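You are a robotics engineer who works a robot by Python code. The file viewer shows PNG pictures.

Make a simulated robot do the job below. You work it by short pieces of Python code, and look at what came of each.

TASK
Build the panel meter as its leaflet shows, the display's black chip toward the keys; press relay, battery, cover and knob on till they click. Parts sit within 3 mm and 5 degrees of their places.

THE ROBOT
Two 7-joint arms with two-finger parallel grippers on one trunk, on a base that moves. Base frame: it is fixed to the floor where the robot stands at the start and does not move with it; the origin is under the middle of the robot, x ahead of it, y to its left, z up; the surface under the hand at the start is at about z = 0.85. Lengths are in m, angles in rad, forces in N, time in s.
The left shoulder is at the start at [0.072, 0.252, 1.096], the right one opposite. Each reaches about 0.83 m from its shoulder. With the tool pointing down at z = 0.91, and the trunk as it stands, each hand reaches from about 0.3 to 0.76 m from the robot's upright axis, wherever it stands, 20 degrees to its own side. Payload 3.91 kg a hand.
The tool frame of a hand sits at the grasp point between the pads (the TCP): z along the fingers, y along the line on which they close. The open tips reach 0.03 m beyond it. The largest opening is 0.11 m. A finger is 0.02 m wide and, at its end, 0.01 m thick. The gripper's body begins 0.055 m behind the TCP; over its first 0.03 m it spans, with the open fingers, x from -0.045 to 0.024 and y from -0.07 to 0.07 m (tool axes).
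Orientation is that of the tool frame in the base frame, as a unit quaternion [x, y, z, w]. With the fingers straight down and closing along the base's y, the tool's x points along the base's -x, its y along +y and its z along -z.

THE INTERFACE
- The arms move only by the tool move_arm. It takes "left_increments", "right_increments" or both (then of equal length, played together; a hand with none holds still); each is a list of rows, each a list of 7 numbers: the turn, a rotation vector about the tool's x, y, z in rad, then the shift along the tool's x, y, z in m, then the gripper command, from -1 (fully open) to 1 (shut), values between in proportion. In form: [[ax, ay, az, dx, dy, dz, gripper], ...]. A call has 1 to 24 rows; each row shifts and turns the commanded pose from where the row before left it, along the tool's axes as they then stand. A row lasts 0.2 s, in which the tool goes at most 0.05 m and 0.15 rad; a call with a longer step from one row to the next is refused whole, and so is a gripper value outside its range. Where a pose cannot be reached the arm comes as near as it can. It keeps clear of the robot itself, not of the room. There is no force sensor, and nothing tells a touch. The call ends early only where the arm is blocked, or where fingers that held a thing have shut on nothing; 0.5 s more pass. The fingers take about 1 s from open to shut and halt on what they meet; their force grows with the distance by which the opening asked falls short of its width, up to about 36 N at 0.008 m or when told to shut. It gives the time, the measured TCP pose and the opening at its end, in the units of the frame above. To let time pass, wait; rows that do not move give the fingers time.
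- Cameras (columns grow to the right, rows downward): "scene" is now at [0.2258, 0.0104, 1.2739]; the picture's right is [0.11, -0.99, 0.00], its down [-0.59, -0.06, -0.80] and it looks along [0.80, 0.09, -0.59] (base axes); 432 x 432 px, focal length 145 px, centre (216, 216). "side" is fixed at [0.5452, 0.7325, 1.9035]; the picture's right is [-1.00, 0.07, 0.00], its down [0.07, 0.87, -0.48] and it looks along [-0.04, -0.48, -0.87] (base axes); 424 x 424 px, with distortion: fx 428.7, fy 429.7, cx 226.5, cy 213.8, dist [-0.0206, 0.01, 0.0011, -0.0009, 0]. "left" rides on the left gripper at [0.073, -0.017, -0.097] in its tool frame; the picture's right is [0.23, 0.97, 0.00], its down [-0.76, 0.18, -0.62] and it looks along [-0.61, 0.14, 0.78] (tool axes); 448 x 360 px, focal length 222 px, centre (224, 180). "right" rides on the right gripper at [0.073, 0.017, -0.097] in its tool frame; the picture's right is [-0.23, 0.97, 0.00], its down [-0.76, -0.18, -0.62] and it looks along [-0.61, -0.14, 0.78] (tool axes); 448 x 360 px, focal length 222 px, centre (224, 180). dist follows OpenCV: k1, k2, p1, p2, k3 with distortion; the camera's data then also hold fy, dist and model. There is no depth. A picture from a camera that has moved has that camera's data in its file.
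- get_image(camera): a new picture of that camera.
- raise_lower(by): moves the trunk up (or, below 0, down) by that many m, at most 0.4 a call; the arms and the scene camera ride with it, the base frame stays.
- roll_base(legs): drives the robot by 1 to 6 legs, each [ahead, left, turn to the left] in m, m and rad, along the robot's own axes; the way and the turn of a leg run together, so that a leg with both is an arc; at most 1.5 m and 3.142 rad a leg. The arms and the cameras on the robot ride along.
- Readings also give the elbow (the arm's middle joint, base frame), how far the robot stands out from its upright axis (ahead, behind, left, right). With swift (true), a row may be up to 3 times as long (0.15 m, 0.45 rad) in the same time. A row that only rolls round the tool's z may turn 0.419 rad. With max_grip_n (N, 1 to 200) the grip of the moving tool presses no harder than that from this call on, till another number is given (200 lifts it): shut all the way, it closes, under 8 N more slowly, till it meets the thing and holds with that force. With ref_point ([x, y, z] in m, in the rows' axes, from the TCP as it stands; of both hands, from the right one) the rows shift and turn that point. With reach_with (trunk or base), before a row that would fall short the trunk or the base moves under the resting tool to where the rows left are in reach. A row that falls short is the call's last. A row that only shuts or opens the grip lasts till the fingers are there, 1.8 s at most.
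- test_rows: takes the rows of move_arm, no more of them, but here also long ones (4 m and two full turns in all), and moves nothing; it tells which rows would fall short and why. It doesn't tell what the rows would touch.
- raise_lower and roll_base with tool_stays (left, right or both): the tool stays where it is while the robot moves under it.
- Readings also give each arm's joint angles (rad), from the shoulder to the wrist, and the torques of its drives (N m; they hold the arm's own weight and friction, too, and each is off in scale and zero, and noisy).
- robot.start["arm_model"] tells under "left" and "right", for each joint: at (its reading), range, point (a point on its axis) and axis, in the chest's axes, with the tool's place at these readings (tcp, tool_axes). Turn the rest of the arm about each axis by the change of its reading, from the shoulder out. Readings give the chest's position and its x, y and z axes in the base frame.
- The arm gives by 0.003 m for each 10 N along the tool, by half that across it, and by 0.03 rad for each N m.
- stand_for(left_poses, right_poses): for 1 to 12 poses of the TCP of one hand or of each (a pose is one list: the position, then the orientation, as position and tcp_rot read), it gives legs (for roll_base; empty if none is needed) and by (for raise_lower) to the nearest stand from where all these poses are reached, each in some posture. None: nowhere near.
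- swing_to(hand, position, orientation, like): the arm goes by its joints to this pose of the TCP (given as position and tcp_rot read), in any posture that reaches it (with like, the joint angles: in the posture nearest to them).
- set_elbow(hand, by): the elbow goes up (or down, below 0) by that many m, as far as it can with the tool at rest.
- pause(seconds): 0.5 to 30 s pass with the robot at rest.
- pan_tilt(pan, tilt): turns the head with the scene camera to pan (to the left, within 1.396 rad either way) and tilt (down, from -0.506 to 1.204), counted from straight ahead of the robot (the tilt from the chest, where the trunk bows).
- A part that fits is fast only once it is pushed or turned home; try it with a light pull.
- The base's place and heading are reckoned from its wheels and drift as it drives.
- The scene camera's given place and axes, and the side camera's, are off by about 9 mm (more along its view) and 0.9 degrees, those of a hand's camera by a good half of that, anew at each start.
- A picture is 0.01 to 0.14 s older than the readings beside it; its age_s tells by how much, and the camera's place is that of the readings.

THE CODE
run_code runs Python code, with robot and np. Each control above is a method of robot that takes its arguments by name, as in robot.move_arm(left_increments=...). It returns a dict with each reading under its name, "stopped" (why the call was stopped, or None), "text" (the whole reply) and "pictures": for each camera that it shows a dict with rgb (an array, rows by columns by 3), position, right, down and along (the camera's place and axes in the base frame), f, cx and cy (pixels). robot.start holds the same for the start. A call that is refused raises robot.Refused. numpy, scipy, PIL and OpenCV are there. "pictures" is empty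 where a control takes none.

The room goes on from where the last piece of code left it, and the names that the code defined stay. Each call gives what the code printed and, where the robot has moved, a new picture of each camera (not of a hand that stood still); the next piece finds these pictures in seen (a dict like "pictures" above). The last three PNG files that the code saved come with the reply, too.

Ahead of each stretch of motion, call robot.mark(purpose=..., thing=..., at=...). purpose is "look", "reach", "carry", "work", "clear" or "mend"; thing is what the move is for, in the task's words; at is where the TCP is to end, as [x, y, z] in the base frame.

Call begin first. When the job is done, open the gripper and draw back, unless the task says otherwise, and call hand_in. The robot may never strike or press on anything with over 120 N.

Request:
begin()

```text
The code runs in /workdir/runs/start0.
t: 0.0
left_position: [0.3255, 0.1673, 1.1229]
left_tcp_rot: [0.0, 1.0, -0.001, -0.001]
left_gripper_width: 0.1098
left_joint angles: [2.477, 0.737, -1.204, 2.199, 2.192, -1.871, 1.613]
left_joint torques: [12.52, 1.01, 6.54, -4.0, -0.16, 0.01, -0.13]
left_elbow: [0.3149, 0.455, 1.2056]
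right_position: [0.4114, -0.1313, 1.1377]
right_tcp_rot: [0.0, 1.0, 0.0, 0.0]
right_gripper_width: 0.1101
right_joint angles: [2.36, 0.545, -1.154, 1.873, -1.155, 2.011, -1.67]
right_joint torques: [12.58, 0.02, 3.41, -4.53, 0.14, -0.4, -0.06]
right_elbow: [0.3572, -0.4014, 1.1873]
trunk travel left (down, up): [-0.36, 0.154]
robot x, y, heading: [-0.0017, -0.0016, -0.001]
stands out: [0.461, 0.304, 0.528, 0.473]
chest position: [0.0545, 0.001, 1.1066]
chest axes: [[0.8656, 0.0, -0.5008], [0.0, 1.0, 0.0], [0.5008, 0.0, 0.8656]]
head pan, tilt: [0.106, 0.635]
at 0 s; pictures: scene, right, left, side
```

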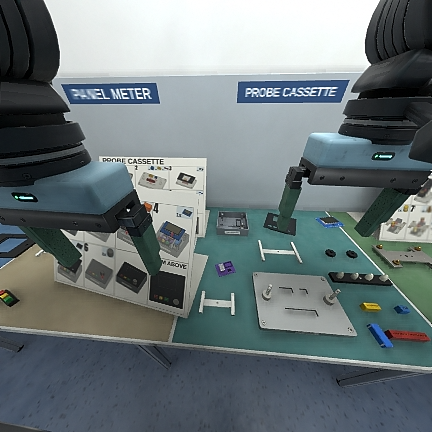

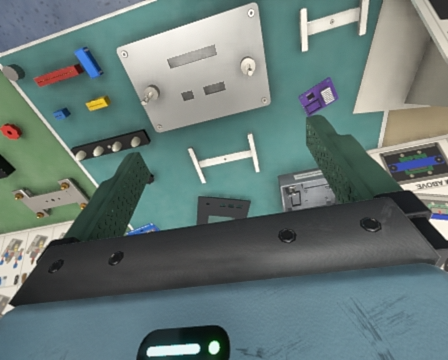

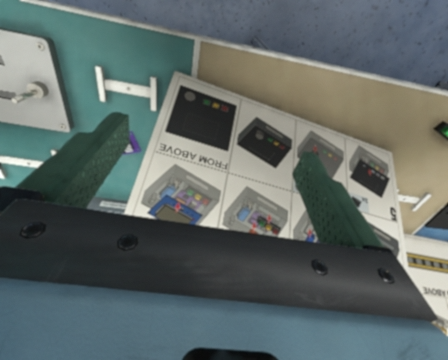

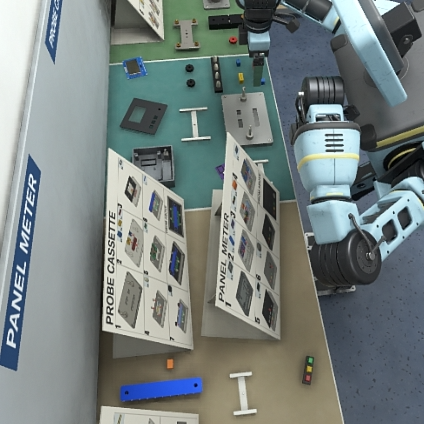

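```python
from PIL import Image
import cv2, os, json
print(os.getcwd())
print(robot.start.keys())
P=robot.start['pictures']
for k,v in P.items():
    print(k,{a:(b if a!='rgb' else b.shape) for a,b in v.items()})
def up(p,name,s=3,box=None):
    im=Image.fromarray(np.asarray(p['rgb'] if isinstance(p,dict) else p).astype(np.uint8))
    if box: im=im.crop(box)
    im=im.resize((int(im.width*s),int(im.height*s)),Image.BICUBIC)
    im.save(name)
up(P['scene'],'scene.png',3)
up(P['side'],'side.png',3)
up(P['left'],'left.png',3)
print(robot.start['arm_model'])
```

```text
/workdir/runs/start0
dict_keys(['stopped', 'text', 't', 'left_position', 'left_tcp_rot', 'left_gripper_width', 'left_joint angles', 'left_joint torques', 'left_elbow', 'right_position', 'right_tcp_rot', 'right_gripper_width', 'right_joint angles', 'right_joint torques', 'right_elbow', 'trunk travel left (down, up)', 'robot x, y, heading', 'stands out', 'chest position', 'chest axes', 'head pan, tilt', 'pictures', 'arm_model'])
scene {'position': array([0.2258, 0.0104, 1.2739]), 'right': array([ 0.106 , -0.9944,  0.    ]), 'down': array([-0.5904, -0.0629, -0.8047]), 'along': array([ 0.8001,  0.0853, -0.5937]), 'f': 144.8, 'cx': 216.0, 'cy': 216.0, 'age_s': 0.052, 'rgb': (432, 432, 3)}
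right {'position': array([ 0.3395, -0.115 ,  1.2342]), 'right': array([ 2.271e-01,  9.739e-01, -4.000e-04]), 'down': array([ 0.7613, -0.1772,  0.6237]), 'along': array([ 0.6074, -0.142 , -0.7816]), 'f': 222.0, 'cx': 224.0, 'cy': 180.0, 'age_s': 0.032, 'rgb': (360, 448, 3)}
left {'position': array([0.2529, 0.1491, 1.2201]), 'right': array([-2.273e-01,  9.738e-01,  4.000e-04]), 'down': array([0.7617, 0.1776, 0.623 ]), 'along': array([ 0.6067,  0.1418, -0.7821]), 'f': 222.0, 'cx': 224.0, 'cy': 180.0, 'age_s': 0.038, 'rgb': (360, 448, 3)}
side {'position': array([0.5452, 0.7325, 1.9035]), 'right': array([-0.9972,  0.0747,  0.    ]), 'down': array([ 0.0653,  0.8721, -0.485 ]), 'along': array([-0.0362, -0.4836, -0.8745]), 'f': 428.7, 'cx': 226.5, 'cy': 213.8, 'fy': 429.7, 'dist': array([-0.0206,  0.01  ,  0.0011, -0.0009,  0.    ]), 'model': 'radial', 'age_s': 0.055, 'rgb': (424, 424, 3)}
{'left': {'at': [2.47732, 0.73723, -1.20428, 2.19859, 2.19248, -1.87152, 1.61321], 'range': [[-1.15192, 2.96706], [-0.40143, 2.56563], [-2.56563, 2.56563], [0.03491, 2.51327], [-2.86234, 2.86234], [-2.00713, 2.00713], [-3.00197, 3.00197]], 'point': [[0.02, 0.182, 0.0], [0.02, 0.252, 0.0], [0.0656, 0.3191, 0.0582], [0.175, 0.455, 0.2155], [0.1699, 0.3653, 0.2655], [0.1316, 0.166, 0.3148], [0.1592, 0.166, 0.2672]], 'axis': [[0.0, -1.0, 0.0], [-0.7874, 0.0, 0.6164], [-0.4564, -0.6722, -0.583], [0.8836, -0.2654, -0.3858], [0.1834, 0.9542, -0.2364], [-0.8648, 0.0423, -0.5003], [-0.5007, 0.0001, 0.8656]], 'slides': [False, False, False, False, False, False, False], 'tcp': [0.2268, 0.166, 0.1504], 'tool_axes': [[-0.8656, -0.0001, -0.5007], [0.0, 1.0, -0.0001], [0.5007, -0.0001, -0.8656]]}, 'right': {'at': [2.35951, 0.54402, -1.15366, 1.87187, -1.15454, 2.00992, -1.67063], 'range': [[-1.15192, 2.96706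], [-0.40143, 2.56563], [-2.56563, 2.56563], [0.03491, 2.51327], [-2.86234, 2.86234], [-2.00713, 2.00713], [-3.00197, 3.00197]], 'point': [[0.02, -0.182, 0.0], [0.02, -0.252, 0.0], [0.0802, -0.3037, 0.0606], [0.2221, -0.4008, 0.2207], [0.2265, -0.3201, 0.2842], [0.1983, -0.132, 0.3705], [0.2259, -0.132, 0.3229]], 'axis': [[0.0, -1.0, 0.0], [0.7094, 0.0, -0.7048], [0.6031, -0.5175, 0.607], [-0.7964, -0.3466, 0.4956], [-0.1349, 0.9006, 0.4132], [-0.8612, 0.0997, -0.4983], [0.5008, 0.0, -0.8655]], 'slides': [False, False, False, False, False, False, False], 'tcp': [0.2935, -0.132, 0.206], 'tool_axes': [[-0.8655, -0.0001, -0.5008], [0.0, 1.0, 0.0], [0.5008, 0.0, -0.8655]]}}
at 0 s; pictures: scene.png, side.png, left.png
```

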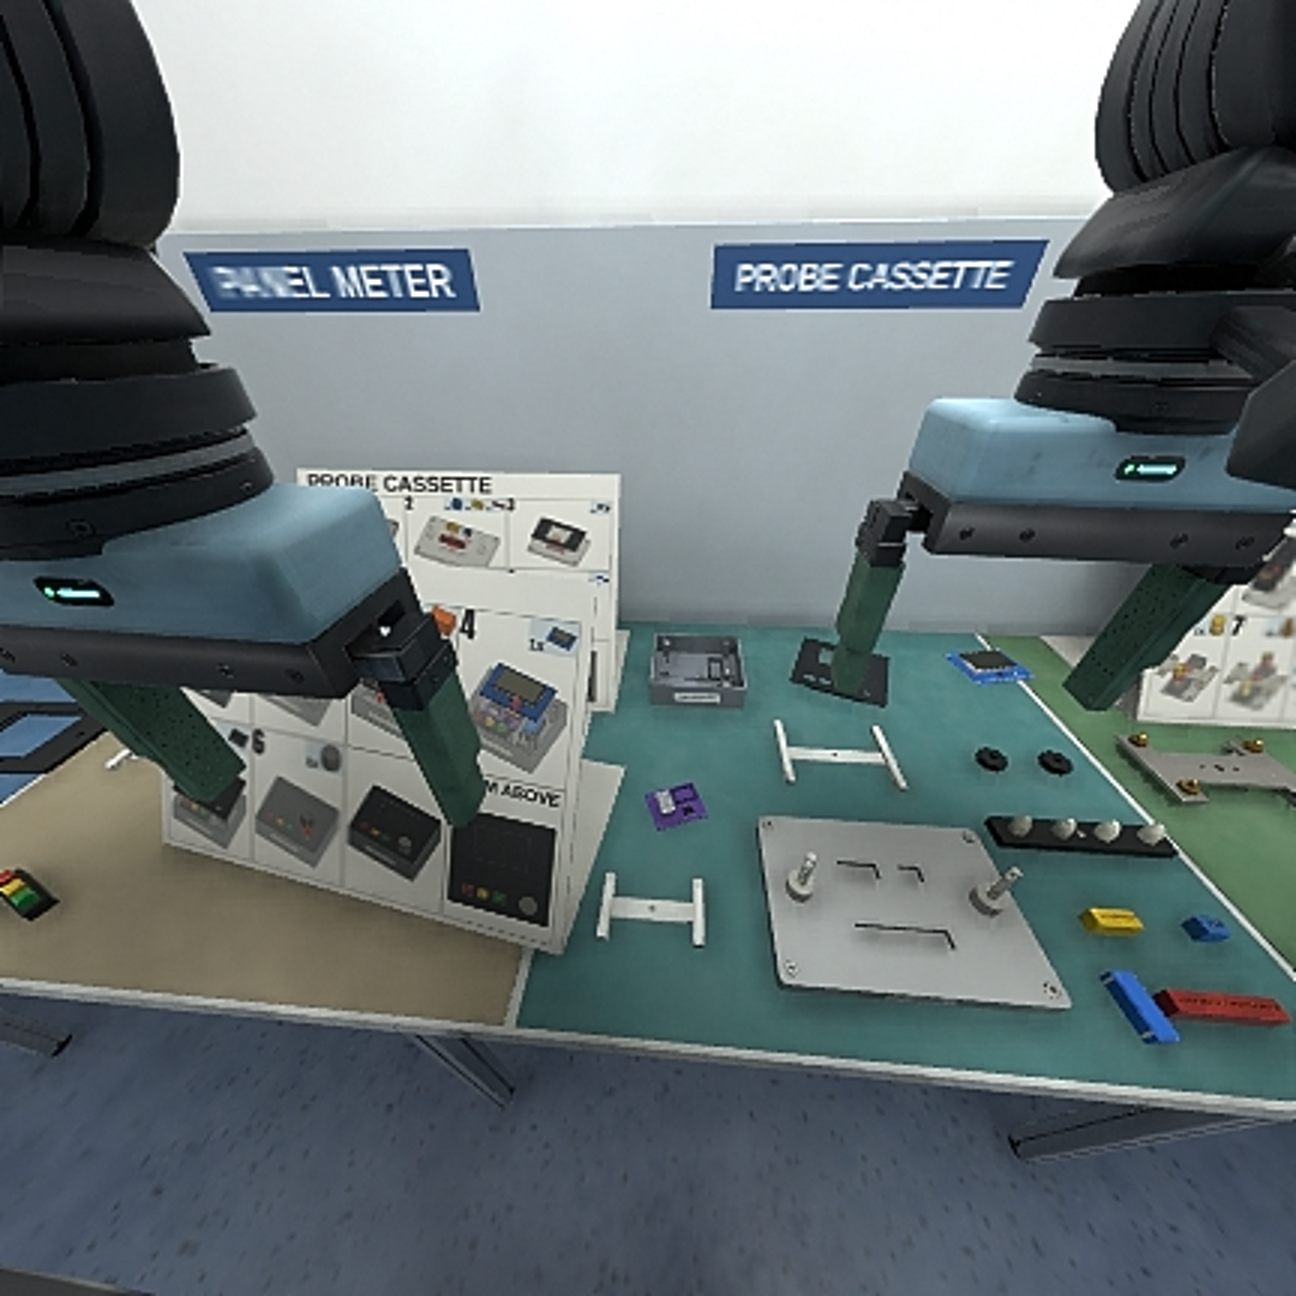

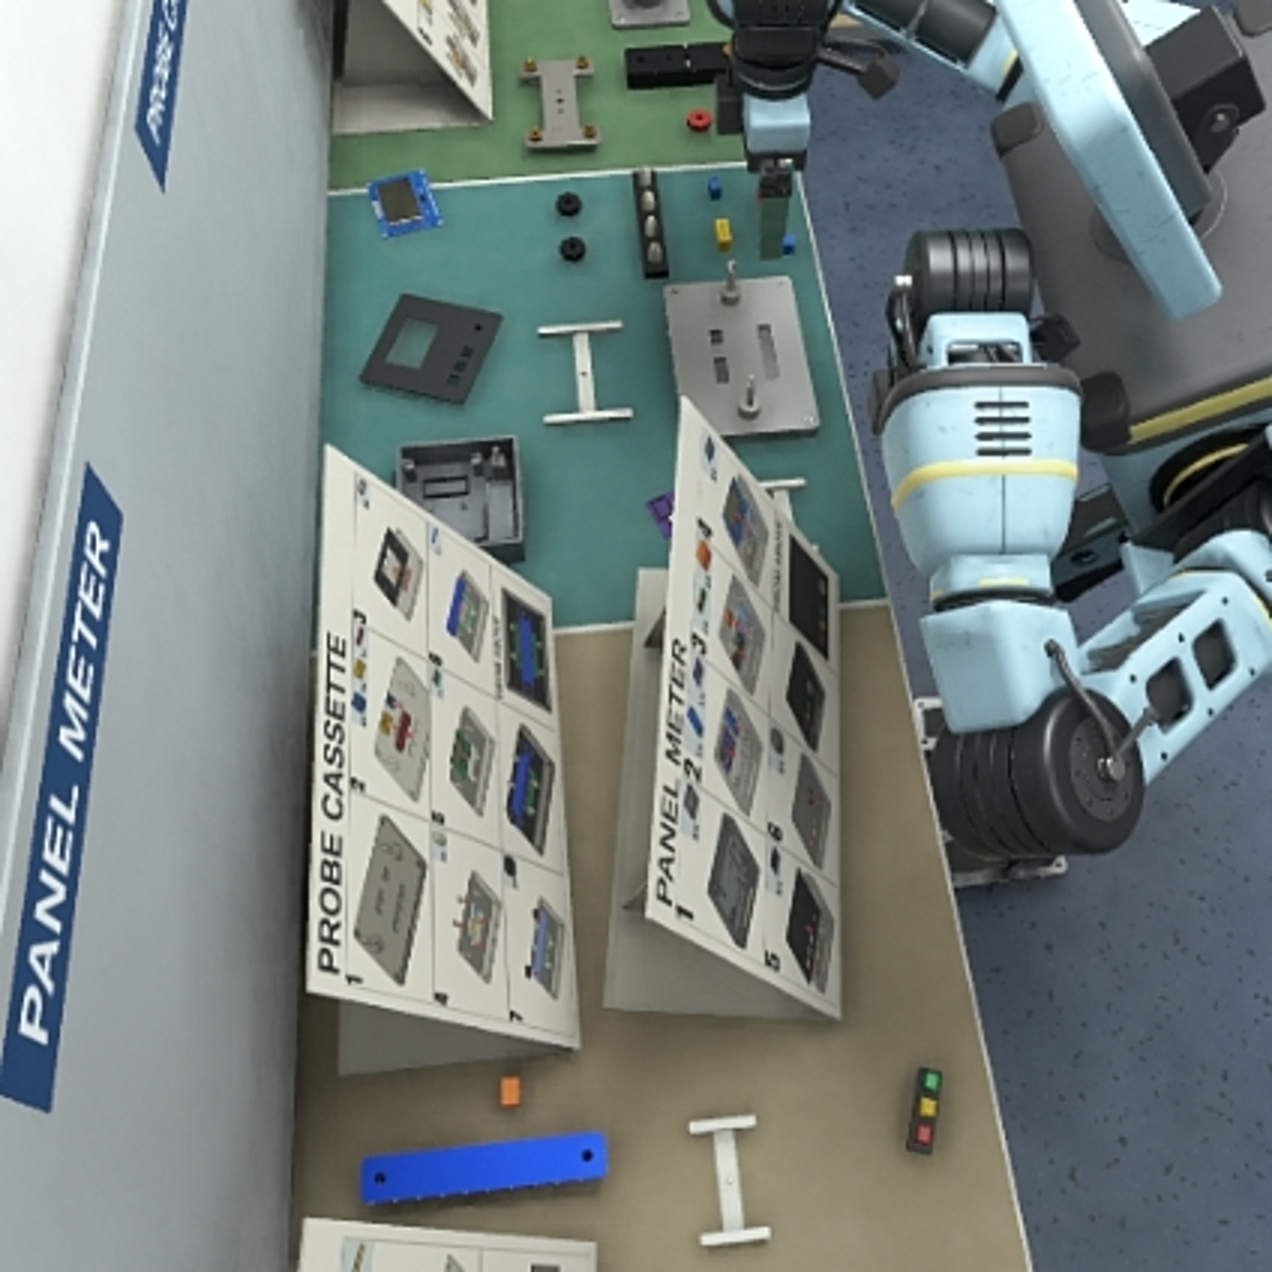

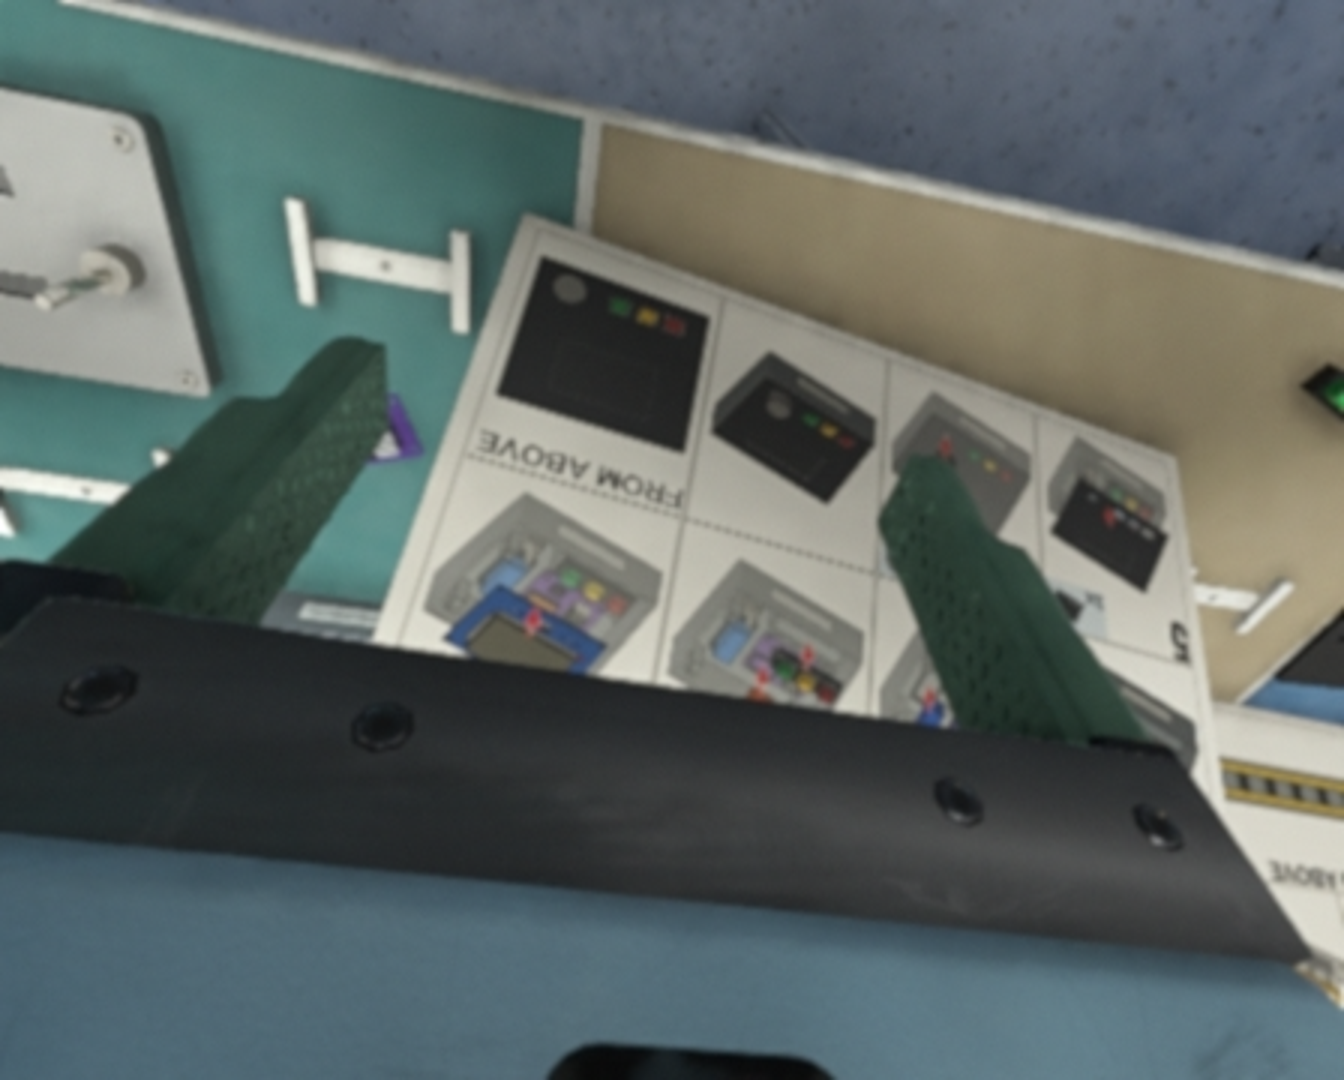

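```python
from scipy.spatial.transform import Rotation as Rot
np.set_printoptions(precision=4,suppress=True,linewidth=150)
def ray(p,u,v):
    f=p['f']; fy=p.get('fy',f)
    x=(u-p['cx'])/f; y=(v-p['cy'])/fy
    if 'dist' in p and p['dist'] is not None:
        K=np.array([[f,0,p['cx']],[0,fy,p['cy']],[0,0,1]])
        x,y=cv2.undistortPoints(np.array([[[u,v]]],float),K,np.array(p['dist']))[0,0]
    d=x*np.array(p['right'])+y*np.array(p['down'])+np.array(p['along'])
    return np.array(p['position']),d/np.linalg.norm(d)
def onz(p,u,v,z=0.85):
    o,d=ray(p,u,v); return o+d*(z-o[2])/d[2]
def proj(p,X):
    X=np.atleast_2d(np.array(X,float))-np.array(p['position'])
    zc=X@np.array(p['along']); x=X@np.array(p['right'])/zc; y=X@np.array(p['down'])/zc
    if 'dist' in p and p['dist'] is not None:
        k1,k2,p1,p2,k3=p['dist']; r2=x*x+y*y
        rad=1+k1*r2+k2*r2*r2+k3*r2**3
        x,y=x*rad+2*p1*x*y+p2*(r2+2*x*x), y*rad+p1*(r2+2*y*y)+2*p2*x*y
    return np.stack([p['cx']+p['f']*x,p['cy']+p.get('fy',p['f'])*y],-1)
def tri(obs):
    A=np.zeros((3,3));b=np.zeros(3);rs=[]
    for p,u,v in obs:
        o,d=ray(p,u,v);M=np.eye(3)-np.outer(d,d);A+=M;b+=M@o;rs.append((o,M))
    X=np.linalg.solve(A,b)
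    return X,[round(float(np.linalg.norm(M@(X-o))),4) for o,M in rs]
S=P['scene'];D=P['side']
for n,a,b in [('housing',(698,660),(460,495)),('cover',(842,672),(432,346)),('display',(990,665),(404,203)),('purple',(677,806),(672,510)),('keys',(20,890),(927,1110))]:
    print(n,onz(S,a[0]/3,a[1]/3),onz(D,b[0]/3,b[1]/3),tri([(S,a[0]/3,a[1]/3),(D,b[0]/3,b[1]/3)]))
print('relay',onz(D,510/3,1092/3,0.86))
print('battery',onz(S,1140/3,1005/3,0.86),onz(P['right'],88,62,0.86))
print('knob',onz(P['right'],12,72,0.86))
print('leaflet',onz(D,840/3,1018/3),onz(D,838/3,575/3),onz(D,605/3,1008/3),onz(D,640/3,570/3))
print('top', tri([(D,683/3,398/3),(S,590/3,615/3)]))
print('edge',onz(S,515/3,1030/3),onz(S,1290/3,1108/3),onz(S,1/3,980/3))
print('wall',onz(S,640/3,622/3),onz(S,980/3,634/3),onz(D,292/3,1200/3),onz(D,330/3,190/3))
up(P['right'],'right.png',3)
up(P['side'],'side.png',6,(190,120,300,350))
```

```text
housing [ 0.7736 -0.0109  0.85  ] [ 0.7081 -0.0332  0.85  ] (array([ 0.7034, -0.0041,  0.899 ]), [0.0059, 0.0059])
cover [ 0.767  -0.2302  0.85  ] [ 0.7399 -0.2316  0.85  ] (array([ 0.7368, -0.2152,  0.8715]), [0.0026, 0.0026])
display [ 0.8092 -0.4643  0.85  ] [ 0.7766 -0.4525  0.85  ] (array([ 0.772 , -0.4313,  0.8741]), [0.0039, 0.0039])
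purple [0.5091 0.0085 0.85  ] [0.4979 0.0009 0.85  ] (array([0.4991, 0.0092, 0.8635]), [0.001, 0.001])
keys [0.3551 0.6157 0.85  ] [0.3398 0.5807 0.85  ] (array([0.3462, 0.5835, 0.8732]), [0.002, 0.002])
relay [0.6633 0.5444 0.86  ]
battery [ 0.3692 -0.3499  0.86  ] [ 0.3609 -0.3317  0.86  ]
knob [ 0.3465 -0.4551  0.86  ]
leaflet [0.3982 0.5053 0.85  ] [0.3436 0.0884 0.85  ] [0.5869 0.483  0.85  ] [0.5338 0.0685 0.85  ]
top (array([0.491 , 0.0781, 1.1076]), [0.0043, 0.0043])
edge [0.3067 0.1193 0.85  ] [ 0.323 -0.415  0.85 ] [0.2928 0.5429 0.85  ]
wall [0.8734 0.0938 0.85  ] [ 0.8979 -0.4918  0.85  ] [0.83  0.609 0.85 ] [ 0.8636 -0.481   0.85  ]
at 0 s; pictures: right.png, side.png
```

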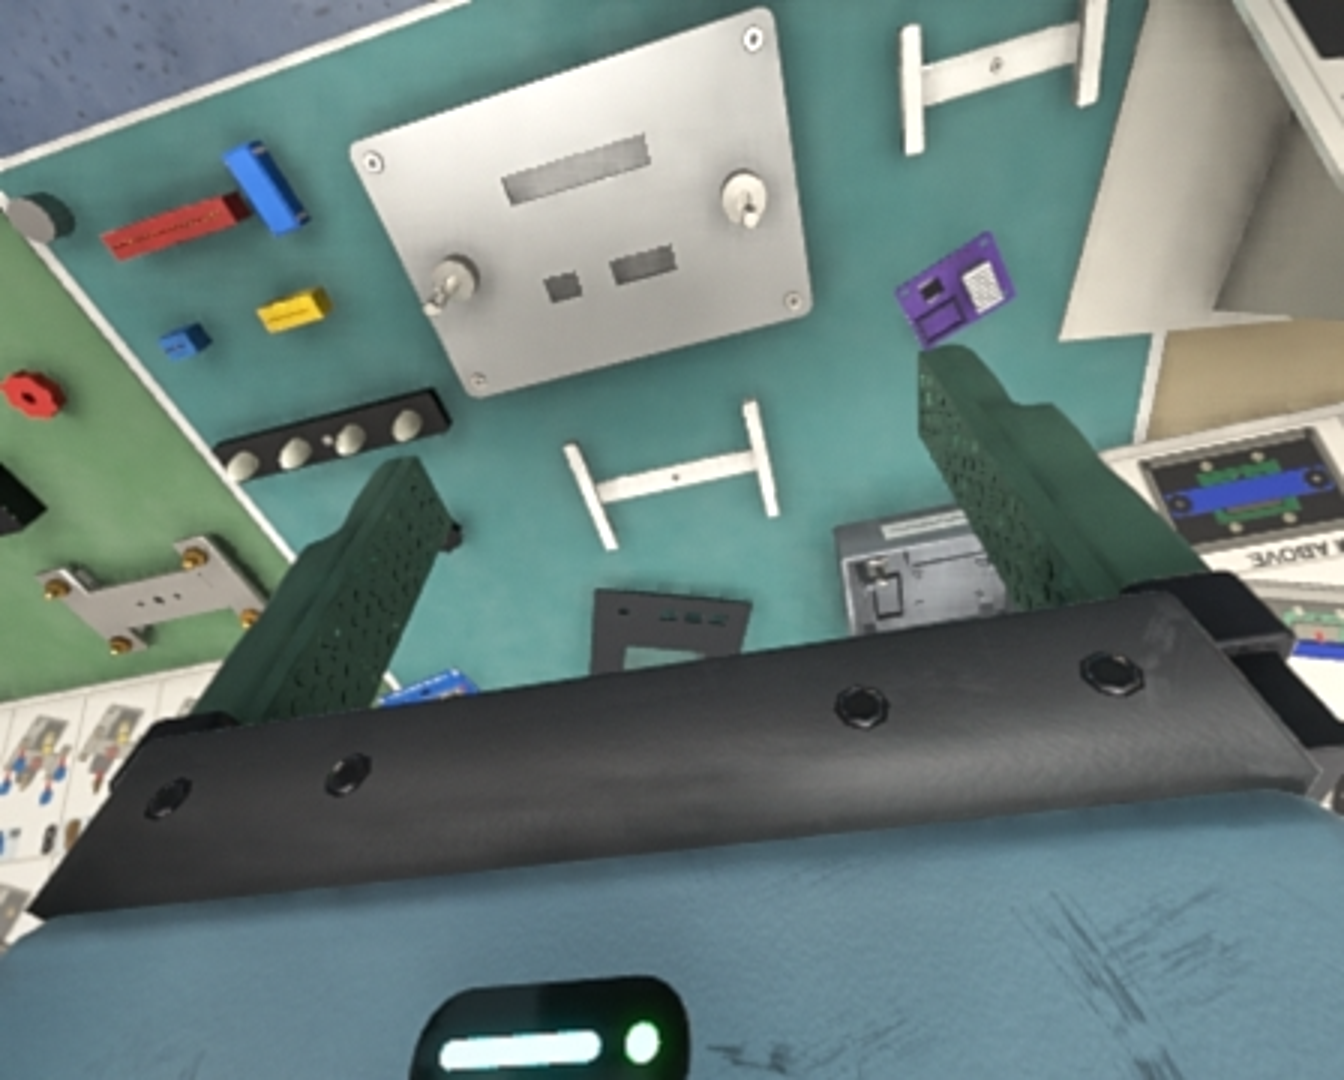

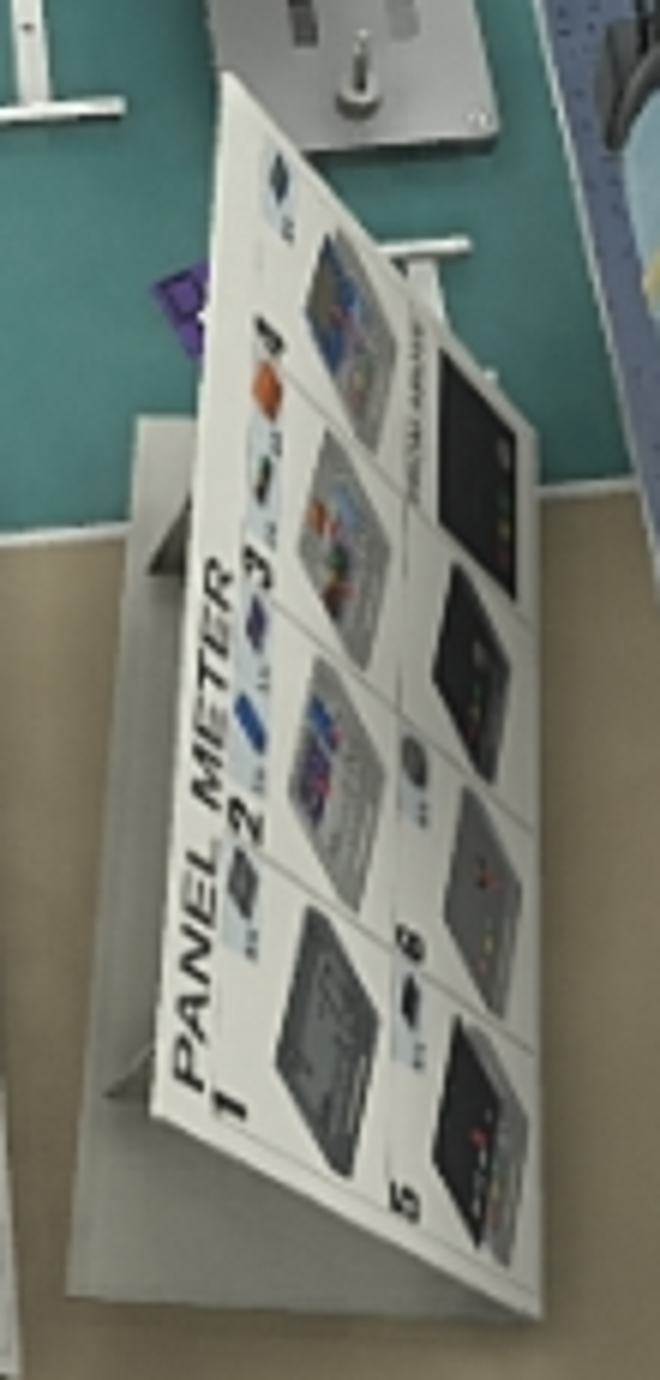

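```python
last=robot.start
def pose(h,r=None):
    r=r or last
    return np.array(r[h+'_position'],float),Rot.from_quat(r[h+'_tcp_rot'])
R0=Rot.from_quat([0,1,0,0])
def Rz(d): return Rot.from_euler('z',d,degrees=True)
def Ry(d): return Rot.from_euler('y',d,degrees=True)
def Rx(d): return Rot.from_euler('x',d,degrees=True)
def down(yaw=0,pitch=0,roll=0):
    # pitch>0: fingers lean forward (along the yawed +x)
    return Rz(yaw)*Ry(-pitch)*Rx(roll)*R0
def gw(w): return float(np.clip(1-2*w/0.11,-1,1))
grip={'left':-1.0,'right':-1.0}
def rows_from(p0,r0,poses,gs):
    rows=[]
    for (p,r),g in zip(poses,gs):
        a=(r0.inv()*r).as_rotvec(); d=r0.inv().apply(np.array(p)-p0)
        rows.append([*map(float,a),*map(float,d),float(g)]); p0,r0=np.array(p,float),r
    return rows
def test(h,wps):
    p0,r0=pose(h)
    r=robot.test_rows(**{h+'_increments':rows_from(p0,r0,wps,[grip[h]]*len(wps))})
    return r
r=test('left',[([0.37,0.26,1.13],down(-10,35))]); print(r)
print(test('left',[([0.37,0.26,1.13],down(-10,35)),([0.34,0.58,1.1],down(0,0)),([0.345,0.585,0.885],down(0,0))])['text'])
print(test('left',[([0.34,0.58,1.2],down(0,0)),([0.66,0.55,1.2],down(0,0)),([0.66,0.545,0.885],down(0,0))])['text'])
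print(test('left',[([0.4,0.0,1.2],down(0,0)),([0.70,-0.02,1.2],down(0,0)),([0.70,-0.02,0.9],down(0,0))])['text'])
print(test('right',[([0.70,-0.02,1.1],down(0,0)),([0.70,-0.02,0.9],down(0,0))])['text'])
print(test('right',[([0.70,-0.44,1.1],down(0,0)),([0.77,-0.44,0.885],down(0,0))])['text'])
```

```text
{'stopped': None, 'text': 'every row is in reach', 'every row is in reach': '', 'pictures': {}}
every row is in reach
left hand would fall short: row 1, 2, 3 (row 1: joint 1, 6 at its end (1 is at the shoulder); short by 0.239 m and 0.0 rad; no clear posture reaches the last pose from here; it does with the base 0.1 m ahead and 0.0 to the left; it does with the tool turned by [0.367, -0.367, 0.0] rad about the base axes; with reach_with the robot looks for a place from which the rows are in reach)
left hand would fall short: row 2, 3 (row 2: the arm would meet the robot's body; short by 0.135 m and 0.0 rad; no clear posture reaches the last pose from here; it does with the base 0.1 m ahead and 0.0 to the left; with reach_with the robot looks for a place from which the rows are in reach)
right hand would fall short: row 1, 2 (row 1: the arm is stretched; short by 0.061 m and 0.0 rad; no clear posture reaches the last pose from here; it does with the base 0.1 m ahead and 0.0 to the left; it does with the tool turned by [0.367, -0.367, 0.0] rad about the base axes; with reach_with the robot looks for a place from which the rows are in reach)
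right hand would fall short: row 1, 2 (row 1: joint 7 at its end (1 is at the shoulder); short by 0.074 m and 0.0 rad; no clear posture reaches the last pose from here; it does with the base 0.2 m ahead and 0.0 to the left; with reach_with the robot looks for a place from which the rows are in reach)
at 0 s; pictures: scene, side
```

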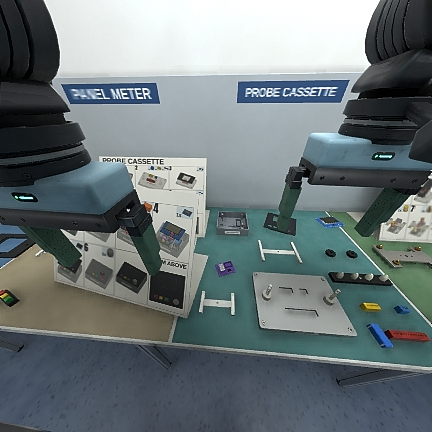

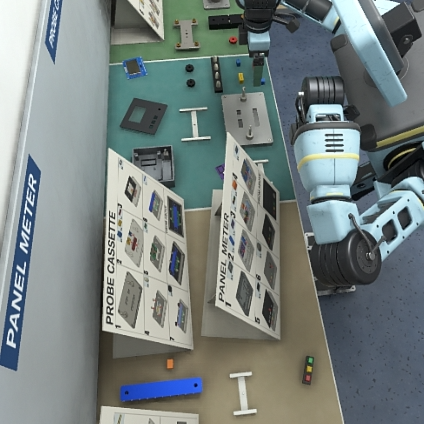

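```python
from scipy.spatial.transform import Slerp
from scipy.ndimage import gaussian_filter1d
def plan(h,wps,g=None,v=0.045,w=0.13,blend=0.35,n=None,gspan=(0,0.7),start=None):
    p0,r0=start or pose(h)
    ps=[p0]+[np.array(a,float) for a,b in wps]; rs=[r0]+[b for a,b in wps]
    L=[max(np.linalg.norm(ps[i+1]-ps[i])/v,(rs[i].inv()*rs[i+1]).magnitude()/w,1e-3) for i in range(len(wps))]
    s=np.r_[0,np.cumsum(L)]; N=600; ss=np.linspace(0,s[-1],N)
    PP=np.stack([np.interp(ss,s,[p[k] for p in ps]) for k in range(3)],1)
    Q=Slerp(s,Rot.concatenate(rs))(np.clip(ss,0,s[-1])).as_quat()
    for i in range(1,N):
        if Q[i]@Q[i-1]<0: Q[i]*=-1
    if len(wps)>1 and blend>0:
        A=np.c_[PP,Q]; A=np.pad(A,((N-1,N-1),(0,0)),mode='reflect',reflect_type='odd')
        A=gaussian_filter1d(A,blend/s[-1]*N,axis=0)[N-1:2*N-1]; PP,Q=A[:,:3],A[:,3:]
    if n is None: n=int(np.ceil(s[-1]+(1 if s[-1]>1 else 0)))
    wt=np.ones(n)
    if n>2: wt[0]=wt[-1]=0.5
    idx=np.round(np.cumsum(wt)/wt.sum()*(N-1)).astype(int)
    poses=[(PP[i],Rot.from_quat(Q[i])) for i in idx]
    g0=grip[h]; g1=g0 if g is None else g
    gs=[g1 if (i+1)/n>gspan[0] else g0 for i in range(n)]
    return rows_from(p0,r0,poses,gs),poses,g1
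def show(r,hs=('left','right')):
    print('t',r.get('t'),'stopped',r.get('stopped'),'base',r.get('robot x, y, heading'),'chest',r.get('chest position'))
    for h in hs:
        p,q=pose(h,r)
        print(h,p,'ypr',(q*R0.inv()).as_euler('ZYX',degrees=True).round(2),'w',r[h+'_gripper_width'],'elbow',r[h+'_elbow'],'\n   q',r[h+'_joint angles'],'tq',r[h+'_joint torques'])
def upd(r):
    global last
    d=dict(last); d.update(r); last=d
    return r
def go(h,wps,g=None,force=None,check=True,**k):
    rows,poses,g1=plan(h,wps,g,**k)
    if check:
        if len(rows)<=24: t=robot.test_rows(**{h+'_increments':rows})['text']
        else: t=test(h,poses[::-1][::2][::-1])['text']
        if 'every row' not in t: print('NOT MOVED',t); return None
    for i in range(0,len(rows),24):
        a={h+'_increments':rows[i:i+24]}
        if force: a['max_grip_n']=force
        r=upd(robot.move_arm(**a))
        if r['stopped']: break
    grip[h]=g1
    show(r,(h,)); return r
def go2(lw,rw,lg=None,rg=None,**k):
    n=max(len(plan('left',lw,lg,**k)[0]),len(plan('right',rw,rg,**k)[0]))
    a,_,g1=plan('left',lw,lg,n=n,**k); b,_,g2=plan('right',rw,rg,n=n,**k)
    t=robot.test_rows(left_increments=a,right_increments=b)['text']
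    if 'every row' not in t: print('NOT MOVED',t); return None
    r=upd(robot.move_arm(left_increments=a,right_increments=b)); grip['left']=g1;grip['right']=g2
    show(r); return r
pics={}
def snap(cam,name=None):
    r=robot.get_image(camera=cam); p=dict(r['pictures'][cam])
    if cam in('left','right'): p['tcp']=pose(cam); p['w']=last[cam+'_gripper_width']
    if name: pics[name]=p
    return p
for c in P: pics['0'+c]=dict(P[c])
pics['0left']['tcp']=pose('left');pics['0right']['tcp']=pose('right')
robot.mark(purpose='look',thing='panel meter leaflet',at=[0.405,0.32,1.105])
r=go('left',[([0.405,0.32,1.105],down(-8,38))])
if r:
    print(r['text'])
    p=snap('left','leaf1'); up(p['rgb'][::-1,::-1],'a.png',3)
```

```text
t 1.9 stopped None base [-0.0017, -0.0016, -0.001] chest [0.0546, 0.0009, 1.1065]
left [0.4055 0.3181 1.1045] ypr [ -8.34 -38.36   0.6 ] w 0.1098 elbow [0.1475, 0.576, 1.1242] 
   q [2.323, 1.41, -1.141, 2.429, 1.569, -1.552, 0.888] tq [7.81, -0.89, 6.13, -3.36, -0.66, 0.29, -0.02]
t: 1.9
left_position: [0.4055, 0.3181, 1.1045]
left_tcp_rot: [0.067, 0.942, -0.019, 0.328]
left_gripper_width: 0.1098
left_joint angles: [2.323, 1.41, -1.141, 2.429, 1.569, -1.552, 0.888]
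left_joint torques: [7.81, -0.89, 6.13, -3.36, -0.66, 0.29, -0.02]
left_elbow: [0.1475, 0.576, 1.1242]
right_position: [0.4114, -0.1315, 1.1377]
right_tcp_rot: [0.0, 1.0, 0.0, 0.0]
right_gripper_width: 0.1101
right_joint angles: [2.36, 0.545, -1.154, 1.873, -1.154, 2.011, -1.67]
right_joint torques: [12.74, 0.08, 3.58, -4.63, 0.1, -0.37, -0.07]
right_elbow: [0.3572, -0.4014, 1.1873]
left joints allow a turn about the tool's z of: [3.84, -2.094]
trunk travel left (down, up): [-0.36, 0.154]
robot x, y, heading: [-0.0017, -0.0016, -0.001]
stands out: [0.461, 0.304, 0.645, 0.473]
chest position: [0.0546, 0.0009, 1.1065]
chest axes: [[0.8655, 0.0, -0.5009], [0.0, 1.0, 0.0001], [0.5009, -0.0001, 0.8655]]
head pan, tilt: [0.106, 0.635]
at 2 s; pictures: scene, left, side, a.png
```

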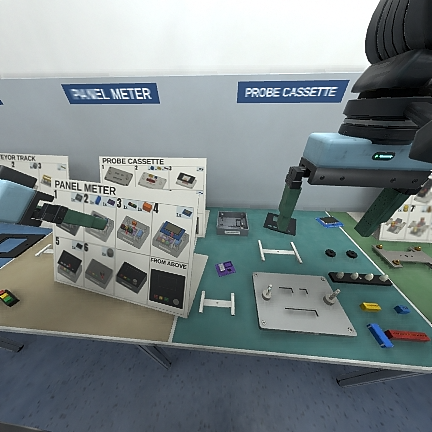

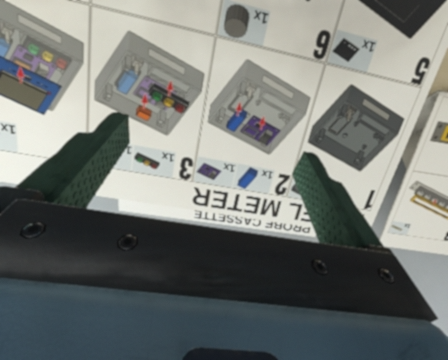

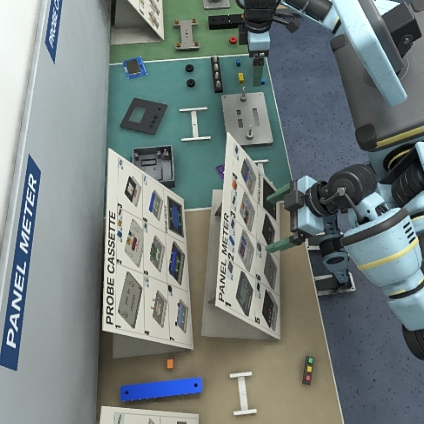

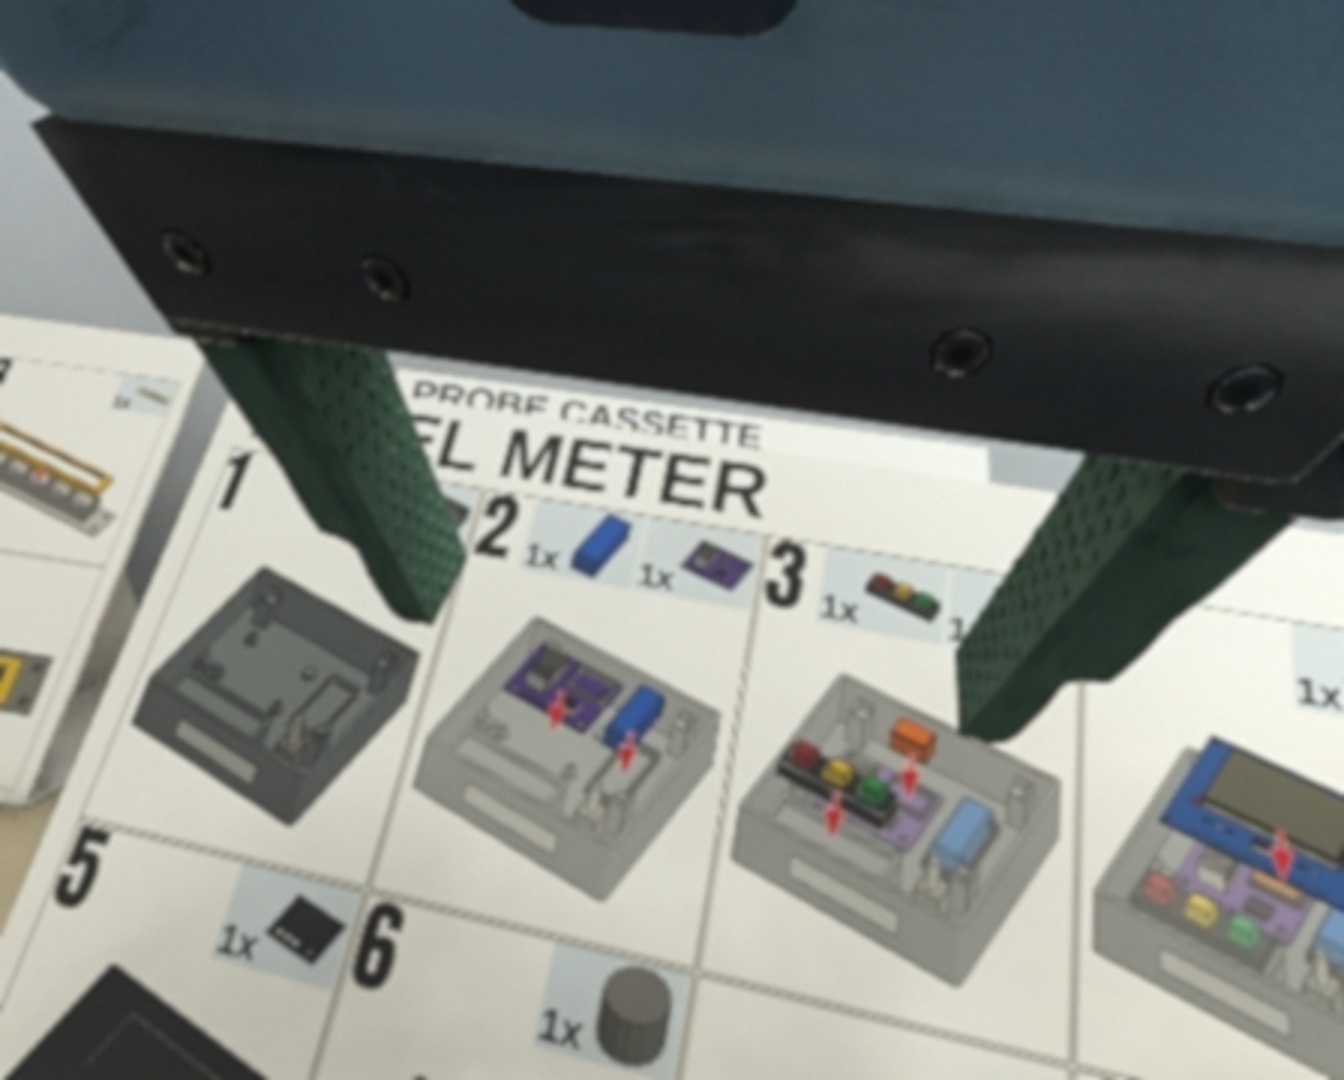

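```python
def snap(cam,name=None,n=4):
    ims=[]
    for i in range(n):
        r=robot.get_image(camera=cam); p=dict(r['pictures'][cam]); ims.append(p['rgb'].astype(np.float32))
    p['rgb']=np.mean(ims,0); p['sd']=float(np.std(ims,0).mean()); p['t']=r.get('t')
    if cam in('left','right'): p['tcp']=pose(cam); p['w']=last[cam+'_gripper_width']
    p['cam']=cam
    if name: pics[name]=p
    return p
def sharp(im,s=1.0,a=1.2):
    im=np.asarray(im,np.float32); return np.clip(im+a*(im-cv2.GaussianBlur(im,(0,0),s)),0,255)
p=snap('left','leaf1',6); print(p['sd'],p['t'])
im=sharp(p['rgb'],1.0,2.0)[::-1,::-1]
up(im,'a.png',7,(35,160,250,310)); up(im,'b.png',6,(235,175,448,355))
p=snap('scene','s1'); up(p,'c.png',7,(45,170,255,325))
```

```text
4.963192939758301 None
at 2 s; pictures: a.png, b.png, c.png
```

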